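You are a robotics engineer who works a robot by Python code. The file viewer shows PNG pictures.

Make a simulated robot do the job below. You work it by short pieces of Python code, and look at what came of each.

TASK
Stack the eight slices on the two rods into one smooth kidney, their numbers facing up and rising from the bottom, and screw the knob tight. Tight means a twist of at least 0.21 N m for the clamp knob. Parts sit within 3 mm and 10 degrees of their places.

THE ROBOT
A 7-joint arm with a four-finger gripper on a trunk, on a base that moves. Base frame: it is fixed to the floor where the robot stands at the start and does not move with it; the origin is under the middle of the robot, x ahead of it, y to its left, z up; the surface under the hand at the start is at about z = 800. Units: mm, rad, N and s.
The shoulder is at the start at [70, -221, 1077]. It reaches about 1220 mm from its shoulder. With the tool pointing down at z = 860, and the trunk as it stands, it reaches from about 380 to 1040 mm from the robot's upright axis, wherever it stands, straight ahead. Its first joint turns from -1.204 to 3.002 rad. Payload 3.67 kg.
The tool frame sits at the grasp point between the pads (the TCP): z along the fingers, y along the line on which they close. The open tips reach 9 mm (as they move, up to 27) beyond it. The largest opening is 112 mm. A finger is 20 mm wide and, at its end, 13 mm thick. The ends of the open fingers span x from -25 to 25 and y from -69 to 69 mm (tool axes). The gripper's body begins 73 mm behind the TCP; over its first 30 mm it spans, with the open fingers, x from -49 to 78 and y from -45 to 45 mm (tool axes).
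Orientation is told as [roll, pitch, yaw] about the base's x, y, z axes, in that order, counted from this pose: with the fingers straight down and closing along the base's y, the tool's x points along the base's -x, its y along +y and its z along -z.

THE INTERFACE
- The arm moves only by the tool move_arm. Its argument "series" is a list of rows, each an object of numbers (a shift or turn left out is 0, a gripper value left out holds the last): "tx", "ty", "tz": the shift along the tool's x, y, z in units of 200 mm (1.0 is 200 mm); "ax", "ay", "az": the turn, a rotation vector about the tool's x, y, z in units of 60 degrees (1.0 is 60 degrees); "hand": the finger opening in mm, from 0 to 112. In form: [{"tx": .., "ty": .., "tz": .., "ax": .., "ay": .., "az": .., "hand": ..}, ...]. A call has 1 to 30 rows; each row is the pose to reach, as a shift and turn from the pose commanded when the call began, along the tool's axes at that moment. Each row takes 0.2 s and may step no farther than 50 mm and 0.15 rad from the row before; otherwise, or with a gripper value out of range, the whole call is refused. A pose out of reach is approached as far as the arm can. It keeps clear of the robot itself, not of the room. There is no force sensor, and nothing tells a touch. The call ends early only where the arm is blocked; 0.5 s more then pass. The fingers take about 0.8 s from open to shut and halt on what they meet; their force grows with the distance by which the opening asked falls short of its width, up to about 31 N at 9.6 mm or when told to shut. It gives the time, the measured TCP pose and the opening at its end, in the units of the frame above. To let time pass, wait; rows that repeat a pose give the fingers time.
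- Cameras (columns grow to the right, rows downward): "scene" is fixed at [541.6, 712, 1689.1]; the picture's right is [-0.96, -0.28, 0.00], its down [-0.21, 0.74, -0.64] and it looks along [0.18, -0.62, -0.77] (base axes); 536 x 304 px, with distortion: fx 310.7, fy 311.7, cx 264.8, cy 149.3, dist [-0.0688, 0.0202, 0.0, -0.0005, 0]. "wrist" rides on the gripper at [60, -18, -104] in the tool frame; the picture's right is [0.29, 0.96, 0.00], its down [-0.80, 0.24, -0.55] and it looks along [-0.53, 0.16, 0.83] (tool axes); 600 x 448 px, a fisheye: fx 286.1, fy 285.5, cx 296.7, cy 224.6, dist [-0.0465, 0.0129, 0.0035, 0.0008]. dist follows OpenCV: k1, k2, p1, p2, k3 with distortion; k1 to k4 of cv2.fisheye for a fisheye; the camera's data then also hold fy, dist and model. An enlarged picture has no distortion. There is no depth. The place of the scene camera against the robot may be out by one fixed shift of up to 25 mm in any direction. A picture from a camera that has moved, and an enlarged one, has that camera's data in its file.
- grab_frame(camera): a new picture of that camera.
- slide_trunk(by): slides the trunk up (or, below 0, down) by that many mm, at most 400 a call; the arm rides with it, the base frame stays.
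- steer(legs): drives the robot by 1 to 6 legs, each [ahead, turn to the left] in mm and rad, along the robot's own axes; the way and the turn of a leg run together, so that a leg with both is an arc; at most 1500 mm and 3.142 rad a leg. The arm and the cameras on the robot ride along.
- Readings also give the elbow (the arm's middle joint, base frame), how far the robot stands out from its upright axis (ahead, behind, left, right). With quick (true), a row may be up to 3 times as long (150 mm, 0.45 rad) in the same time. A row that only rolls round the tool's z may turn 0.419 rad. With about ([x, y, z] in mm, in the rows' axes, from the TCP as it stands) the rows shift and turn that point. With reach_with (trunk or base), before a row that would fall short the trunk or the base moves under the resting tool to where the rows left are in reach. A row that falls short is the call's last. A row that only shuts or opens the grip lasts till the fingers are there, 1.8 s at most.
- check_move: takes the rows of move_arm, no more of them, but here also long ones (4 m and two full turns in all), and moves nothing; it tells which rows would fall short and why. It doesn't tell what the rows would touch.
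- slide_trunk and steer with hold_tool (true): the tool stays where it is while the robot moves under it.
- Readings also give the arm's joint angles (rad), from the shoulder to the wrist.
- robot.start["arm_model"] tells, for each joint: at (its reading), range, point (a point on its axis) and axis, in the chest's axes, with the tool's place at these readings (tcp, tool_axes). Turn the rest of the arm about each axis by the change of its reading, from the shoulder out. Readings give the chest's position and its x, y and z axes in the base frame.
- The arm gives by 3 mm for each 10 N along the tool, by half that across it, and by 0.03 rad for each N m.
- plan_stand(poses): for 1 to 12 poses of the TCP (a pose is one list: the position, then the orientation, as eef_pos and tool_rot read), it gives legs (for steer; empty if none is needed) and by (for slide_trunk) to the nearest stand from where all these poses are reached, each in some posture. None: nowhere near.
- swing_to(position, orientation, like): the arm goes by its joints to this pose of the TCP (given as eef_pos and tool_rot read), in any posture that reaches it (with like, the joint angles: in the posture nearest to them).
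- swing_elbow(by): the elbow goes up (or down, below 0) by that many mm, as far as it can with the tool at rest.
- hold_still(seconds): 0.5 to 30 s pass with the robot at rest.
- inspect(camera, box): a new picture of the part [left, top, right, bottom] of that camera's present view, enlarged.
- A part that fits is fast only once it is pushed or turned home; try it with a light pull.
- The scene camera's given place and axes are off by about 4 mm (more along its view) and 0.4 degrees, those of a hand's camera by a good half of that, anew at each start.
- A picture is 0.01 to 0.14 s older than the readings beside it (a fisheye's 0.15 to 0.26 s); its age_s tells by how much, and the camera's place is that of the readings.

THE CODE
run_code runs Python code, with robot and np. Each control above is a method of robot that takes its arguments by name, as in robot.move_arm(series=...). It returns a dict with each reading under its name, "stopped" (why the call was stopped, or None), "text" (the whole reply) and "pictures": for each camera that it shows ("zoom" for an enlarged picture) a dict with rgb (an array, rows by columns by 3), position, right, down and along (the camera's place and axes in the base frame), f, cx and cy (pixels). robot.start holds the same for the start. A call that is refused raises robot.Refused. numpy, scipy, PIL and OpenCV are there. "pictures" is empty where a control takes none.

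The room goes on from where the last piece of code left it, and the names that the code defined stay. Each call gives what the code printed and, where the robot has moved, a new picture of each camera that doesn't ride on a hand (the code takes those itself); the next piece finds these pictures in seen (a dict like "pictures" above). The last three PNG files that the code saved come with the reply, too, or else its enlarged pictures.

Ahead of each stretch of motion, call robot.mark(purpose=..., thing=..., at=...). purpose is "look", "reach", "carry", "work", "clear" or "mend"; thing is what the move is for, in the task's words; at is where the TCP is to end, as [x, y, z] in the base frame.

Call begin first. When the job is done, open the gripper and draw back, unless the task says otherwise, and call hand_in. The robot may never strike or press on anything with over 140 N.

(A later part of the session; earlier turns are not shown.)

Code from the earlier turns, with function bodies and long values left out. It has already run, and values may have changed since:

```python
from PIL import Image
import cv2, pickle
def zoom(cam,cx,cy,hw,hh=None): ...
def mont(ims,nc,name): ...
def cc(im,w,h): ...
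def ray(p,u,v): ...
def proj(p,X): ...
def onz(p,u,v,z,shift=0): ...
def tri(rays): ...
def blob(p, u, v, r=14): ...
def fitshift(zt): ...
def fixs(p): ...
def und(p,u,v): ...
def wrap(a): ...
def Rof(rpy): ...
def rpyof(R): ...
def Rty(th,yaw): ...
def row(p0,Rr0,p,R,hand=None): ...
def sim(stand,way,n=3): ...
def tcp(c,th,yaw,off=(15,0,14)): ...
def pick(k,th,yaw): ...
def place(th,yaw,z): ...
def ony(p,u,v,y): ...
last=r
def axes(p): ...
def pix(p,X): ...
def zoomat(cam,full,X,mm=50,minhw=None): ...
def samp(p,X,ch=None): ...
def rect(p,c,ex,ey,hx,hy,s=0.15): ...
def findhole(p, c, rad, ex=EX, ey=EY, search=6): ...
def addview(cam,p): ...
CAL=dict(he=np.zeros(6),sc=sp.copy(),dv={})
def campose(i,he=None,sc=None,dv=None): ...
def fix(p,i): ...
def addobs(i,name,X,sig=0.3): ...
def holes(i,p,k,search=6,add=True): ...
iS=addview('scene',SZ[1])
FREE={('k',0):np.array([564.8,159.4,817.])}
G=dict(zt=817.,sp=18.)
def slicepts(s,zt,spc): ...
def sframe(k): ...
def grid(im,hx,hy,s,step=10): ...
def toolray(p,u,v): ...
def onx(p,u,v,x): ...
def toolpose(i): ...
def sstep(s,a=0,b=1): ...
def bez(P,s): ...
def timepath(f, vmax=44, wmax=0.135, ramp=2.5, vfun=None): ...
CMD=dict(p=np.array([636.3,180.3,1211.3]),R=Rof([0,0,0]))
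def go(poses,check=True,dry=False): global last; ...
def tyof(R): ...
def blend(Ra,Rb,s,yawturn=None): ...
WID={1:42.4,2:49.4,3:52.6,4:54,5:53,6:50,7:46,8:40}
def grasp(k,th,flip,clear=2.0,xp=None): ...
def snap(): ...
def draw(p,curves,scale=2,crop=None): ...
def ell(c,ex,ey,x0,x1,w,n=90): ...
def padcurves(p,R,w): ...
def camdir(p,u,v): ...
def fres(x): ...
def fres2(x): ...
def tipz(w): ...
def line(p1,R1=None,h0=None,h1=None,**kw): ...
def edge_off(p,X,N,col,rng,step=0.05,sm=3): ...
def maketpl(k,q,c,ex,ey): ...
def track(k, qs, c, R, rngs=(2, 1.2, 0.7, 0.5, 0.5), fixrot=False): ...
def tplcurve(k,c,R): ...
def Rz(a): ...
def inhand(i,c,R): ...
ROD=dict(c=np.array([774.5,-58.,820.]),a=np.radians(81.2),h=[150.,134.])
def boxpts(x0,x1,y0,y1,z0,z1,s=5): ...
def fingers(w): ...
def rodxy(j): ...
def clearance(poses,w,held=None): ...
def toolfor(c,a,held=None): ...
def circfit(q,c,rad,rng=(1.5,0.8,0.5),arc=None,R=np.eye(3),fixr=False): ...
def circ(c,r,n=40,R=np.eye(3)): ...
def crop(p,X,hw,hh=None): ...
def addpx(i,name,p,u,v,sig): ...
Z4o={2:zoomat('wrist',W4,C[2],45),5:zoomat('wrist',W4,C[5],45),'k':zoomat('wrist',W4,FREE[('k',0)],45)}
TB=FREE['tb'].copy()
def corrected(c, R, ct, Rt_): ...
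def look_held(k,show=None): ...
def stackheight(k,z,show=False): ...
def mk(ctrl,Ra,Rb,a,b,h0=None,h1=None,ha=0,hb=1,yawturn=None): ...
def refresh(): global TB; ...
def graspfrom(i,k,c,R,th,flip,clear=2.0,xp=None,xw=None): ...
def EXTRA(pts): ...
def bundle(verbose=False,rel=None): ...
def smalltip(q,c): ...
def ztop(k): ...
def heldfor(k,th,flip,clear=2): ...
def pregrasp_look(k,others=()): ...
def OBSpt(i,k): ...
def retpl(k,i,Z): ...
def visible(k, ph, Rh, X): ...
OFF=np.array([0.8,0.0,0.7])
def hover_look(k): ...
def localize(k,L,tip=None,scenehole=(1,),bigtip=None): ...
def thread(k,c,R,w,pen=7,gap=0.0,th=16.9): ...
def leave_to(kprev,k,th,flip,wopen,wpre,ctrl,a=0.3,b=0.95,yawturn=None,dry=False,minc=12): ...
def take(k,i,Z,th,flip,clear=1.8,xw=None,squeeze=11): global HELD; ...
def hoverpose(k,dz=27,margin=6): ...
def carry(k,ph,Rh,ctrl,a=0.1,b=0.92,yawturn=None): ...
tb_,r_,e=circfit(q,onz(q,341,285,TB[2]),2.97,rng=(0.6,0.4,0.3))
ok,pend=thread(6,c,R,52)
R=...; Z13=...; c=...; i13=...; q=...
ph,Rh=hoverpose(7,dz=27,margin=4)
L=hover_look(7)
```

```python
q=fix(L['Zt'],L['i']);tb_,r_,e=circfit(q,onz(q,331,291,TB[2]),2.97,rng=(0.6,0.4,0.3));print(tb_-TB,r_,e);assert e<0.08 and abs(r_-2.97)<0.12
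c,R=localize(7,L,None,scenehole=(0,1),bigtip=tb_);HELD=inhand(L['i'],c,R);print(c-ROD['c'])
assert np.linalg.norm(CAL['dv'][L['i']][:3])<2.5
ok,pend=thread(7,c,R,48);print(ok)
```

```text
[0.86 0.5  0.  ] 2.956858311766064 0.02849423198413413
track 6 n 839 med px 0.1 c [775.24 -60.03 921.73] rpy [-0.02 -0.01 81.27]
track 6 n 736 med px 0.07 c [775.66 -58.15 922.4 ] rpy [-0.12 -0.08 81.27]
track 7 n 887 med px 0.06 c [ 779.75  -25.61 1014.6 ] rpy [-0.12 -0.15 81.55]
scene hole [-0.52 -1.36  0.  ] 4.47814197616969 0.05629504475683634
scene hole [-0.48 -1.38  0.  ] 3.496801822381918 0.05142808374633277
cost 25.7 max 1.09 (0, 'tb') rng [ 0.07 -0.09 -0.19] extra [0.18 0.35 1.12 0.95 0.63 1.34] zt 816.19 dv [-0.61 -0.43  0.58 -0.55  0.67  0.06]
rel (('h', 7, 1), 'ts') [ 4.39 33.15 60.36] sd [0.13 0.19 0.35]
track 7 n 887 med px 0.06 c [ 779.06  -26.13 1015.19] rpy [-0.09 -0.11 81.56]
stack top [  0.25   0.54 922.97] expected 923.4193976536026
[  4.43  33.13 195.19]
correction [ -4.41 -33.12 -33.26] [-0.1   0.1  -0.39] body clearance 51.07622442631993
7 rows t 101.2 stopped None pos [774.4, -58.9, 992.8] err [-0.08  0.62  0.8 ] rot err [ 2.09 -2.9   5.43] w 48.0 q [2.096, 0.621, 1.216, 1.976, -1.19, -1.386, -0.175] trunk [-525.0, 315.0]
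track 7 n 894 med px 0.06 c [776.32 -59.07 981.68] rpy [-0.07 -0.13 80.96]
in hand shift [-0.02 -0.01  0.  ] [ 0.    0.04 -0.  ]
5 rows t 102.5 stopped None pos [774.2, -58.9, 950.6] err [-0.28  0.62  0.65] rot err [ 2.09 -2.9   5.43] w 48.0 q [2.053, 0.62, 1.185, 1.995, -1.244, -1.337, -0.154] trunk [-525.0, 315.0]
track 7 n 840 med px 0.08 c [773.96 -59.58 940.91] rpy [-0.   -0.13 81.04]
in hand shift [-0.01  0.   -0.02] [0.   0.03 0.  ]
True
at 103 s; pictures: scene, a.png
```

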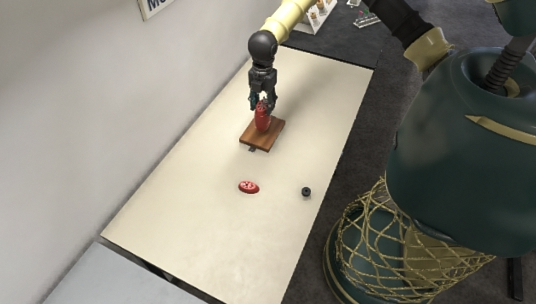

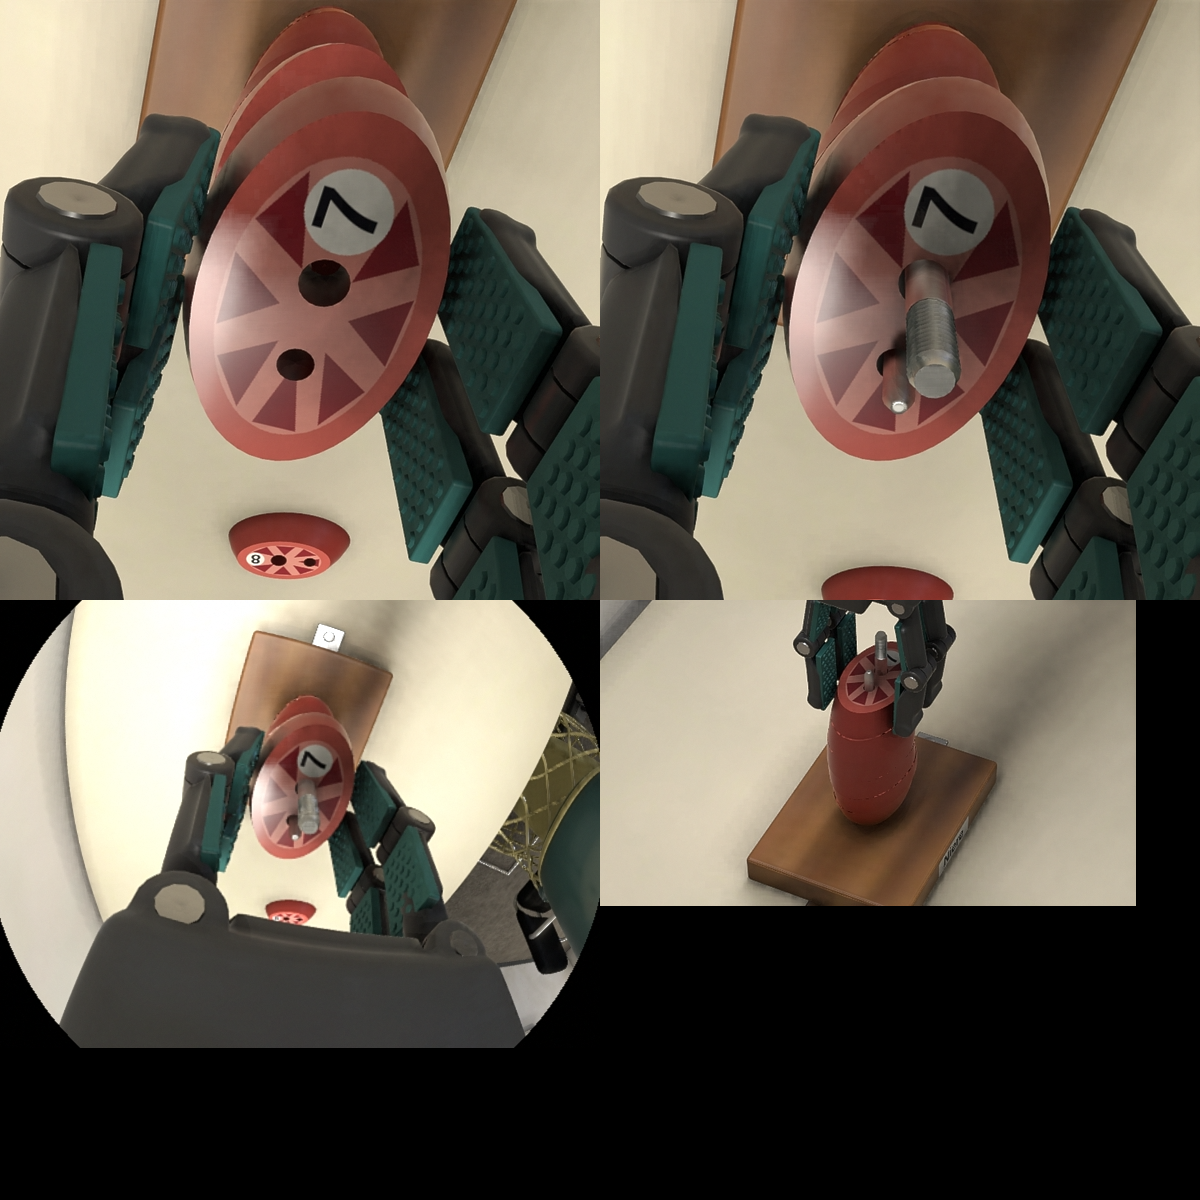

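```python
if leave_to(7,8,0,False,64,62,lambda p0,pre:[p0,p0+[0,5,95],p0+[0,90,80],np.r_[pre[0],pre[1]-30,980],pre+[0,0,50],pre],a=0.15,b=1.0):
    i14,W14,Z14,c,R=pregrasp_look(8)
    q,c1,R1,z7=stackheight(7,940)
    mont([W14['rgb'],draw(fix(Z14,i14),[(tplcurve(8,c,R),(0,255,0))],1),draw(crop(q,c1,100),[],3)],3,'a.png')
```

```text
[[ 51.  66.  78.  88.  97. 103. 108. 113. 117. 121. 124. 124. 124. 125. 128. 133. 139. 147. 152. 155. 159. 163. 168. 173. 177. 182. 186. 189. 192. 193. 194.]
 [ 28.  27.  27.  26.  25.  25.  29.  36.  43.  50.  60.  69.  76.  84.  92.  99. 107. 115. 124. 131. 137. 144. 151. 158. 165. 171. 176. 181. 184. 185. 186.]]
18 every row is in reach
1 rows t 103.2 stopped None pos [775.1, -60.3, 949.0] err [ 0.62 -0.78 -0.95] rot err [ 2.09 -2.9   5.43] w 63.6 q [2.051, 0.621, 1.185, 1.993, -1.246, -1.337, -0.157] trunk [-525.0, 315.0]
18 rows t 107.2 stopped None pos [746.8, 190.1, 876.6] err [-1.41 -0.13  2.16] rot err [-5.04  0.76 -1.32] w 62.5 q [1.799, 0.18, 1.361, 1.782, -1.381, -1.367, -1.632] trunk [-525.0, 315.0]
view 40 8 0 [-0.88  0.94  0.  ] 4.59 0.29
view 40 8 1 [-0.91  0.99  0.  ] 3.56 0.3
track 8 n 605 med px 0.2 c [745.17 191.08 816.5 ] rpy [  -0.04    0.03 -177.27]
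cost 26.4 max 1.1 (0, 'tb') rng [-0.09 -0.18  0.06] extra [0.18 0.34 1.11 0.96 0.61 1.35] zt 816.26 dv [ 0.59 -0.77 -0.23 -0.49 -0.41  0.44]
track 8 n 605 med px 0.2 c [745.87 190.19 816.29] rpy [  -0.01    0.05 -177.24]
bundle [745.93 190.2  816.26] -177.33803600453328
true-cmd [ 0.58 -0.28  1.11] [-3.99  1.42  0.19]
track 7 n 109 med px 0.33 c [785.26 -91.67 907.22] rpy [-16.96   6.49  72.56]
top z by scene [774.97 -59.09 938.39] 0.799321098154582
at 108 s; pictures: scene, a.png
```

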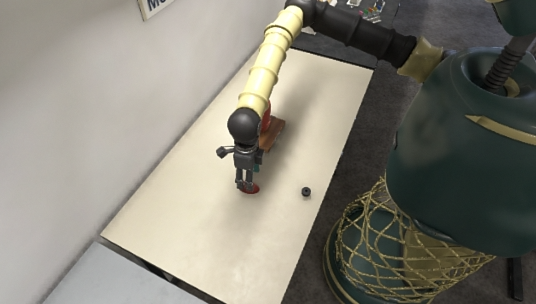

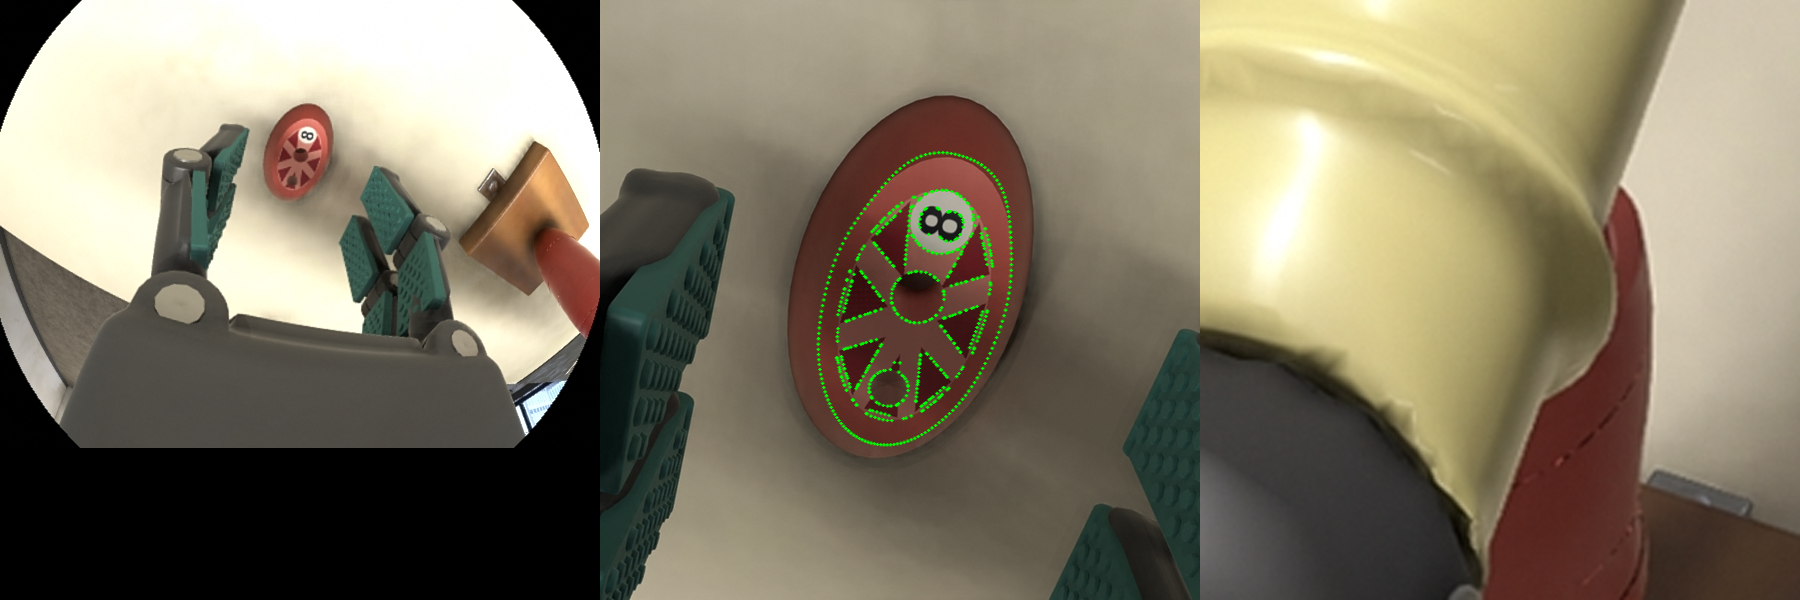

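```python
pg,Rg,HELD=graspfrom(i14,8,c,R,0,False,clear=0.3);print(pg,HELD[0])
go(line(pg,Rg,vmax=22,ramp=1.5)+[(pg,Rg,None),(pg,Rg,36)])
L=look_held(8);HELD=L['h'];print(HELD[0])
Image.fromarray(draw(fix(L['Z'],L['i']),[(tplcurve(8,L['c'],L['R']),(0,255,0))],1.5)).save('g.png')
```

```text
[748.29 190.61 824.35] [-3.    0.    9.17]
6 rows t 109.8 stopped None pos [747.6, 191.1, 827.5] err [-0.69  0.49  3.15] rot err [0.   0.   0.34] w 42.1 q [1.747, 0.171, 1.321, 1.778, -1.442, -1.323, -1.62] trunk [-525.0, 315.0]
track 8 n 622 med px 0.19 c [745.59 189.8  815.89] rpy [   0.3     0.13 -177.26]
in hand shift [-0.91 -0.11  1.21] [-0.28  0.1   0.04]
[-3.91 -0.11 10.38]
at 110 s; pictures: scene, g.png
```

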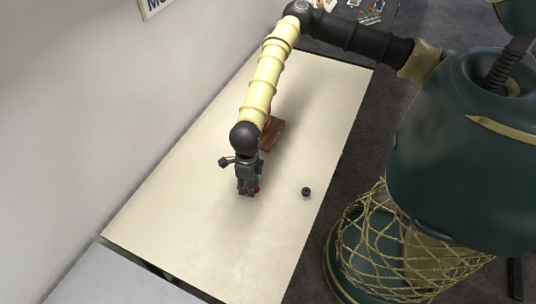

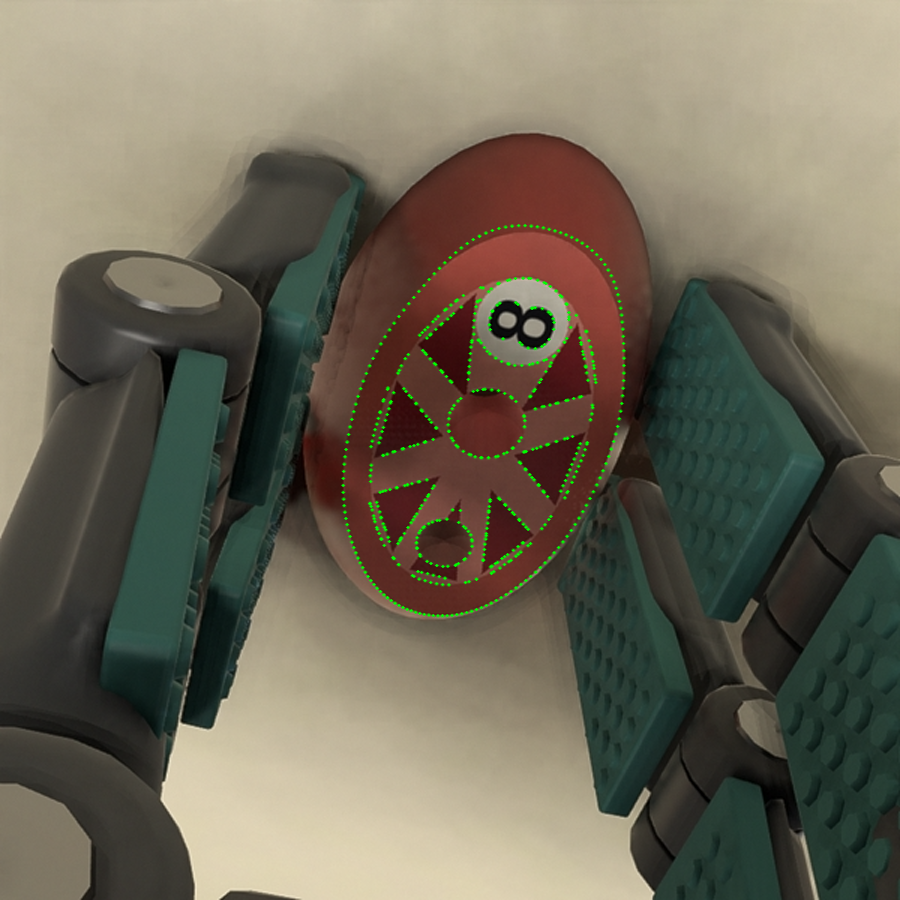

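```python
ph,Rh=hoverpose(8,dz=27,margin=4)
carry(8,ph,Rh,lambda p0,ph:[p0,p0+[0,0,170],np.r_[p0[:2]*0.7+ph[:2]*0.3,ph[2]+20],ph+[0,55,15],ph],a=0.07,b=0.98)
L=hover_look(8)
```

```text
dy 32.0 -1.0
[126.72  34.33  26.52]
18 rows t 114.0 stopped None pos [778.2, -30.7, 1026.2] err [0.26 0.75 0.57] rot err [-3.82 -0.6   2.67] w 42.1 q [2.129, 0.565, 1.244, 1.927, -1.138, -1.41, -0.171] trunk [-525.0, 315.0]
track 8 n 612 med px 0.18 c [ 778.26  -28.06 1016.83] rpy [ 0.15 -0.14 81.46]
in hand shift [ 0.03 -0.03 -0.09] [-0.11 -0.15  0.01]
at 115 s; pictures: scene, a.png
```

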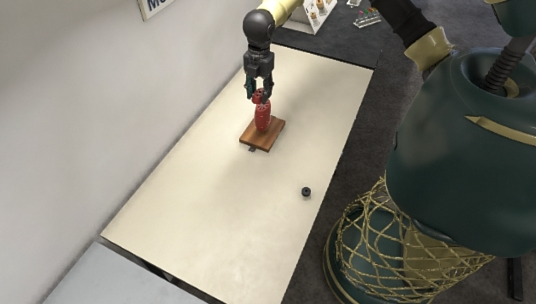

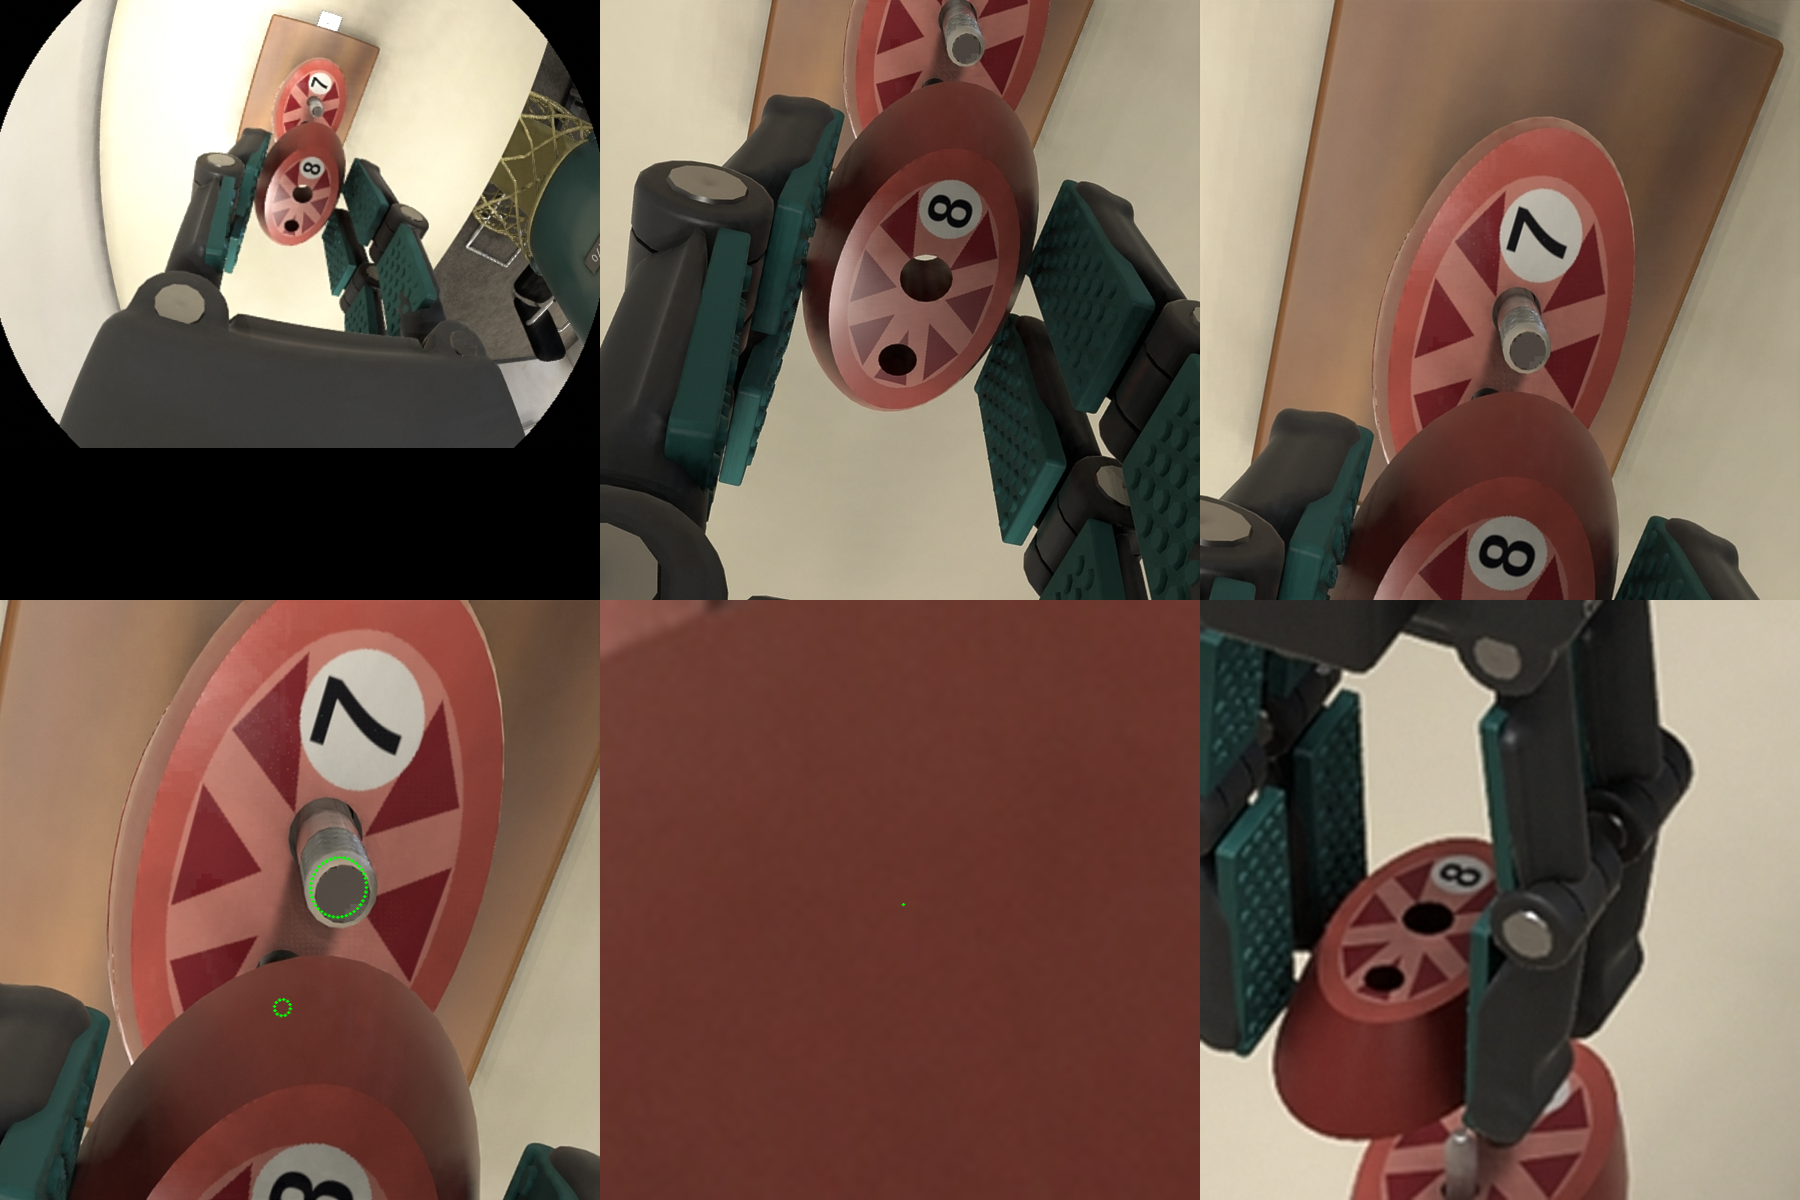

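```python
q=fix(L['Zt'],L['i']);tb_,r_,e=circfit(q,onz(q,342,294,TB[2]),2.97,rng=(0.6,0.4,0.3));print(tb_-TB,r_,e);assert e<0.08 and abs(r_-2.97)<0.12
c,R=localize(8,L,None,scenehole=(0,1),bigtip=tb_);HELD=inhand(L['i'],c,R);print(c-ROD['c'])
assert np.linalg.norm(CAL['dv'][L['i']][:3])<2.5
ok,pend=thread(8,c,R,42);print(ok)
```

```text
[-0.56  0.63  0.  ] 2.979903866527138 0.023540088111257053
track 7 n 597 med px 0.11 c [775.11 -60.63 939.27] rpy [ 0.14 -0.17 81.28]
track 7 n 638 med px 0.07 c [774.31 -59.16 940.07] rpy [ 0.02 -0.03 81.29]
track 8 n 612 med px 0.18 c [ 778.26  -28.06 1016.83] rpy [ 0.15 -0.14 81.46]
scene hole [ 0.68 -0.26  0.  ] 4.475671095461431 0.06777845611573464
scene hole [ 0.69 -0.23  0.  ] 3.553776707860044 0.07829490685998511
cost 28.7 max 1.2 (0, 'tb') rng [-0.18  0.14  0.18] extra [ 1.08  0.98  0.58  1.36  0.61 -1.41] zt 816.3 dv [ 0.59 -0.44 -0.13 -0.35  0.71 -0.69]
rel (('h', 8, 1), 'ts') [ 4.28 30.65 61.7 ] sd [0.13 0.19 0.34]
track 8 n 613 med px 0.18 c [ 778.84  -28.57 1016.71] rpy [ 0.2  -0.11 81.43]
stack top [  0.25  -0.57 940.07] expected 940.4759536022814
[  4.29  30.57 196.71]
correction [ -4.34 -30.54 -34.69] [-0.14 -0.18 -0.26] body clearance 68.18176868084308
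7 rows t 116.2 stopped None pos [773.8, -60.9, 990.8] err [ 0.2   1.09 -0.14] rot err [ 2.71  2.98 -1.86] w 42.1 q [2.11, 0.623, 1.199, 1.983, -1.19, -1.37, -0.173] trunk [-525.0, 315.0]
track 8 n 608 med px 0.16 c [776.49 -58.4  979.98] rpy [ 0.   -0.13 80.96]
in hand shift [-0.01 -0.   -0.01] [0.   0.04 0.  ]
3 rows t 117.1 stopped None pos [774.3, -61.0, 966.6] err [0.7  0.99 0.71] rot err [ 1.25  0.17 -0.86] w 42.1 q [2.084, 0.623, 1.185, 1.995, -1.223, -1.347, -0.161] trunk [-525.0, 315.0]
track 8 n 589 med px 0.19 c [775.12 -58.38 956.33] rpy [-0.01 -0.02 81.  ]
in hand shift [-0.01  0.04  0.02] [-0.    0.06  0.  ]
True
at 117 s; pictures: scene, a.png
```

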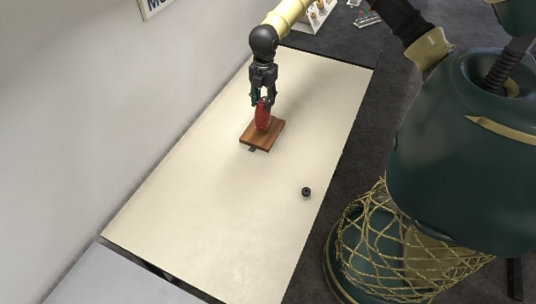

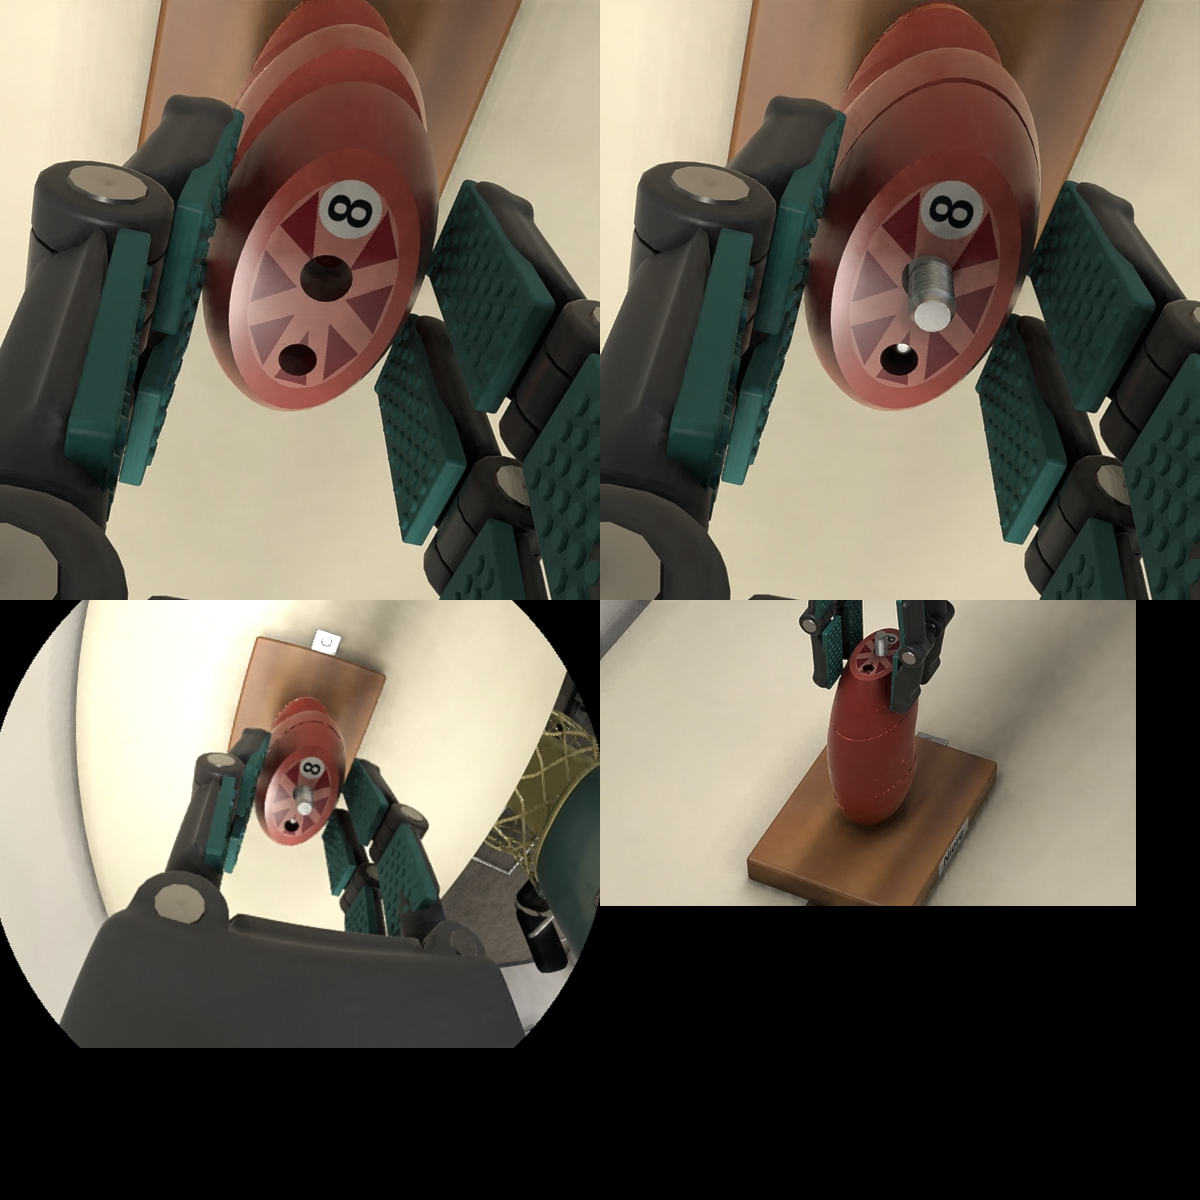

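```python
K=FREE[('k',0)].copy();print(K,G['zt'])
KW=28.3
Rg=Rty(0,160);pg=np.r_[K[:2],K[2]-13.5+tipz(KW)];pre=pg+[0,0,42]-OFF
p0,Ra=CMD['p'].copy(),CMD['R'].copy()
f=mk([p0,p0+[0,5,85],p0+[-70,80,70],np.r_[pre[0]+20,pre[1]-20,980],pre+[0,0,50],pre],Ra,Rg,0.15,1.0,58,50,0.4,0.8)
ps=timepath(f);cl=clearance([f(s) for s in np.linspace(0,1,31)],58);print(cl.T[[0,2]].round(0));assert cl[:,[0,2]].min()>14
go(ps,dry=True)
robot.mark(purpose='clear',thing='slice 8',at=[float(x) for x in p0])
go([(p0,Ra,58)])
robot.mark(purpose='reach',thing='clamp knob',at=[float(x) for x in pg])
go(ps)
robot.hold_still(seconds=0.5)
i15,W15=snap();Z15=zoomat('wrist',W15,K,30)
q,c1,R1,z8=stackheight(8,957)
S=robot.grab_frame(camera='scene')['pictures']['scene'];zall=zoomat('scene',S,ROD['c']+[0,0,70],130)
mont([W15['rgb'],draw(fix(Z15,i15),[(circ(K,4.25),(0,255,0)),(circ(K,15,60),(0,255,0))],1),draw(crop(q,c1,100),[],3),cv2.resize(Z4o['k']['rgb'][270:400,175:305],None,fx=4.6,fy=4.6,interpolation=cv2.INTER_CUBIC),zall['rgb']],3,'a.png')
```

```text
[563.16 158.2  817.21] 816.2990446987474
[[ 67.  80.  91. 100. 107. 113. 117. 119. 122. 124. 128. 131. 131. 132. 135. 141. 148. 156. 166. 174. 182. 189. 194. 200. 206. 211. 215. 218. 221. 222. 222.]
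 [ 24.  24.  21.  17.  15.  16.  20.  25.  32.  43.  54.  66.  80.  96. 113. 131. 148. 166. 184. 200. 215. 227. 235. 241. 246. 249. 252. 254. 255. 255. 255.]]
15 every row is in reach
1 rows t 117.8 stopped None pos [773.0, -61.8, 966.5] err [-0.6   0.19  0.61] rot err [ 1.25  0.17 -0.86] w 58.2 q [2.084, 0.623, 1.185, 1.995, -1.225, -1.346, -0.159] trunk [-525.0, 315.0]
15 rows t 121.3 stopped None pos [562.8, 158.9, 871.1] err [ 0.44  0.7  -0.62] rot err [-1.97 -2.47 -2.53] w 50.3 q [1.908, 0.183, 1.335, 2.187, -1.389, -1.246, -0.855] trunk [-525.0, 315.0]
track 8 n 589 med px 0.11 c [775.3  -60.34 956.33] rpy [-0.05 -0.16 81.  ]
top z by scene [774.72 -59.08 957.56] 0.38023321098500235
at 122 s; pictures: scene, a.png
```

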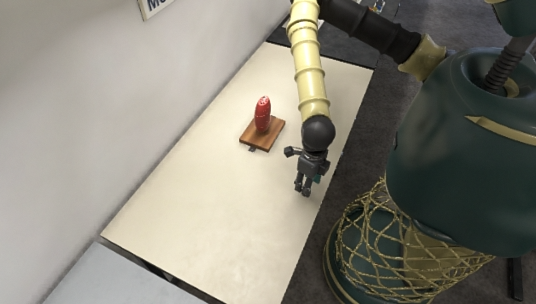

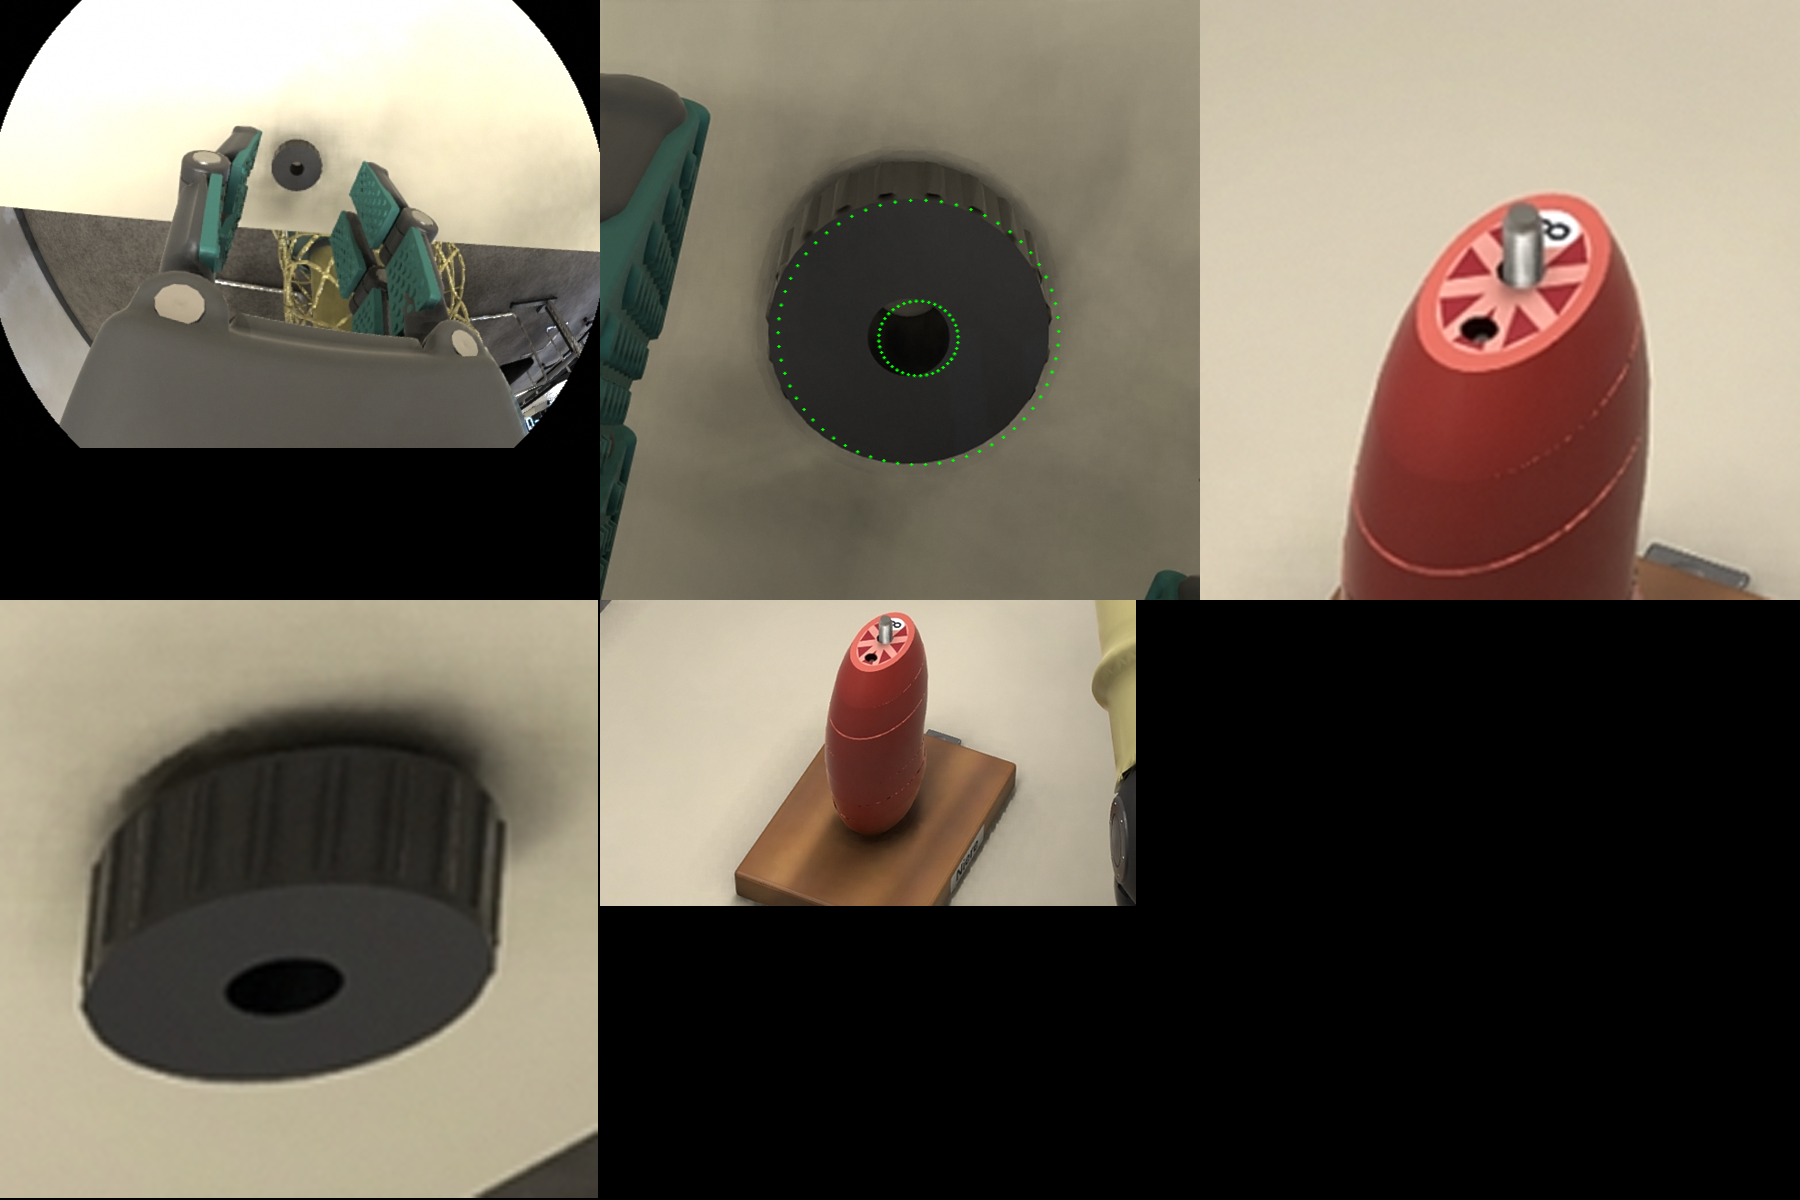

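```python
q=fix(Z15,i15);c0=onz(q,309,338,K[2])
co,ro,e=circfit(q,c0,15,rng=(0.8,0.5,0.3));print(co,ro,e)
ci,ri_,e=circfit(q,c0,4.3,rng=(0.6,0.4,0.3));print(ci,ri_,e)
def knobfit(q,c,R=np.eye(3),rng=(1.2,0.7,0.4)):
    for it in range(3):
        co,ro,e=circfit(q,c,15,rng=rng if it==0 else rng[-2:],R=R);c=q['position']+(co-q['position'])*15/ro
    ci,ri_,e2=circfit(q,c,4.3,rng=(0.5,0.3),R=R);print('knob',c,'fit',round(e,3),'hole',ci-c,round(ri_,2),round(e2,3))
    return c
ck=knobfit(q,co);p,Rt=toolpose(i15)
pg=CMD['p']+(ck+[0,0,tipz(KW)-13.0])-p;print(pg)
Rg=CMD['R']
go(line(pg,Rg,vmax=22,ramp=1.5)+[(pg,Rg,None),(pg,Rg,18)])
def look_knob(hk):
    i,W=snap();p,Rt=toolpose(i);cp=p+Rt@hk;Z=zoomat('wrist',W,cp,28);q=fix(Z,i);c=knobfit(q,cp)
    h=Rt.T@(c-p);print('in hand',h);return dict(i=i,W=W,Z=Z,c=c,h=h,q=q)
Lk=look_knob(np.array([0,0,tipz(KW)-13.0]))
mont([Lk['W']['rgb'],draw(Lk['q'],[(circ(Lk['c'],4.3),(0,255,0)),(circ(Lk['c'],15,60),(0,255,0))],1.5)],2,'a.png')
```

```text
[563.34 159.24 817.21] 15.018175413596477 0.023790379408618785
[563.33 159.23 817.21] 4.3877650132338255 0.00786048987937193
knob [563.42 159.24 817.4 ] fit 0.024 hole [-0.01 -0.01  0.  ] 4.38 0.009
[561.95 159.46 831.91]
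6 rows t 123.6 stopped None pos [561.7, 160.2, 831.5] err [-0.25  0.74 -0.41] rot err [-1.97 -2.47 -4.53] w 28.1 q [1.871, 0.161, 1.279, 2.185, -1.457, -1.21, -0.831] trunk [-525.0, 315.0]
knob [563.1  159.07 819.82] fit 0.122 hole [0.04 0.1  0.  ] 4.36 0.022
in hand [ 0.13  0.24 13.32]
at 124 s; pictures: scene, a.png
```

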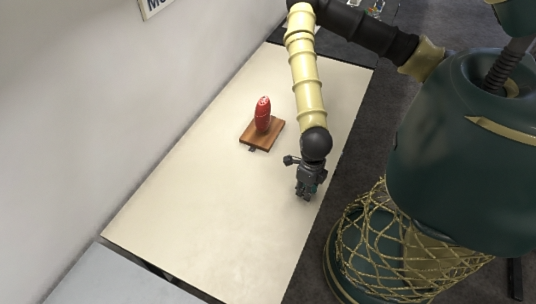

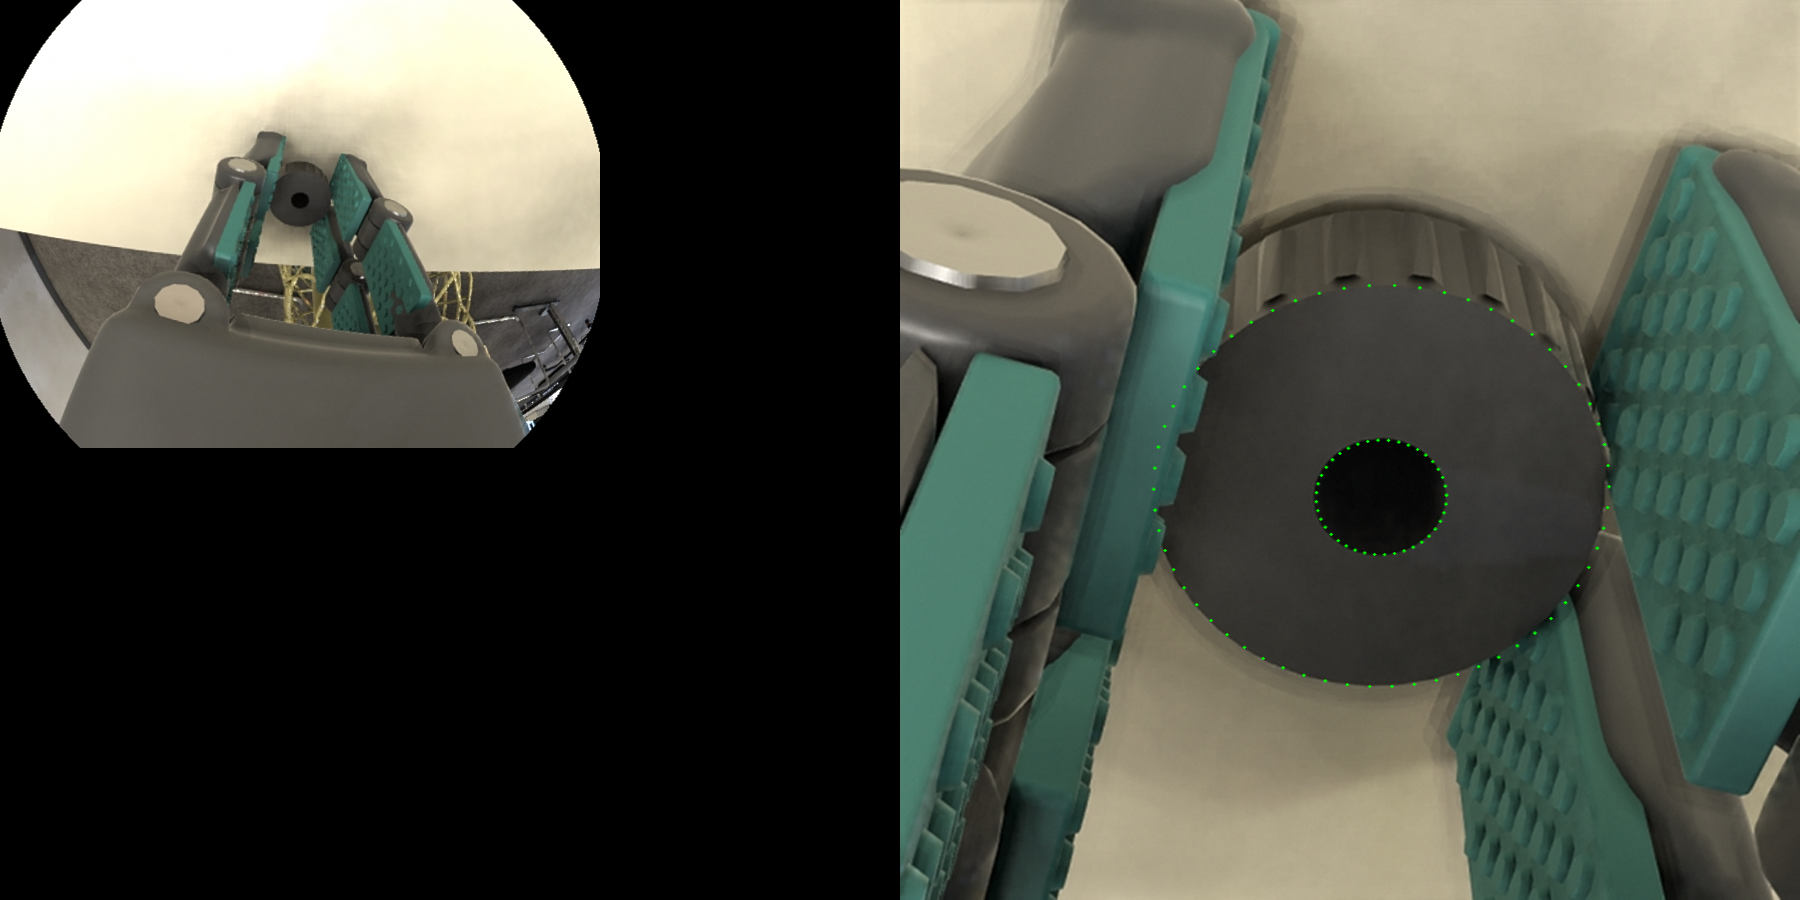

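```python
HK=Lk['h'].copy()
Rh=Rty(0,228);ph=TB+[0,0,18+52]-Rh@HK-[0.3,0.3,0.7]
p0,Ra=CMD['p'].copy(),CMD['R'].copy()
f=mk([p0,p0+[0,0,170],np.r_[p0[:2]*0.7+ph[:2]*0.3,ph[2]+20],ph+[-35,40,15],ph],Ra,Rh,0.08,0.95)
ps=timepath(f);cl=clearance([f(s) for s in np.linspace(0,1,31)],28);print(cl.min(0));assert cl[:,[0,2]].min()>30
robot.mark(purpose='carry',thing='clamp knob',at=[float(x) for x in TB+[0,0,18+13.4-3]])
go(ps)
robot.hold_still(seconds=0.5)
Lk=look_knob(HK);i,W=Lk['i'],Lk['W']
Zt=zoomat('wrist',W,TB,22);Zs=zoomat('wrist',W,np.r_[ROD['c'][:2],957],40)
S=robot.grab_frame(camera='scene')['pictures']['scene'];zs=zoomat('scene',S,TB+[0,0,25],50)
mont([W['rgb'],Lk['Z']['rgb'],Zs['rgb'],draw(fix(Zt,i),[(circ(TB,3),(0,255,0))],1),draw(crop(fix(zs,iS),TB+[0,0,25],100),[],3)],3,'a.png')
```

```text
[155.62 104.91  56.87   5.19]
15 rows t 127.1 stopped None pos [774.6, -66.3, 1054.8] err [2.01 1.96 0.16] rot err [-0.59 -2.16  0.83] w 28.1 q [1.876, 0.668, 1.604, 1.943, -1.267, -1.689, -2.684] trunk [-525.0, 315.0]
knob [ 774.83  -67.78 1040.81] fit 0.056 hole [ 0.03 -0.02  0.  ] 4.39 0.025
in hand [ 0.04  0.22 13.55]
at 128 s; pictures: scene, a.png
```

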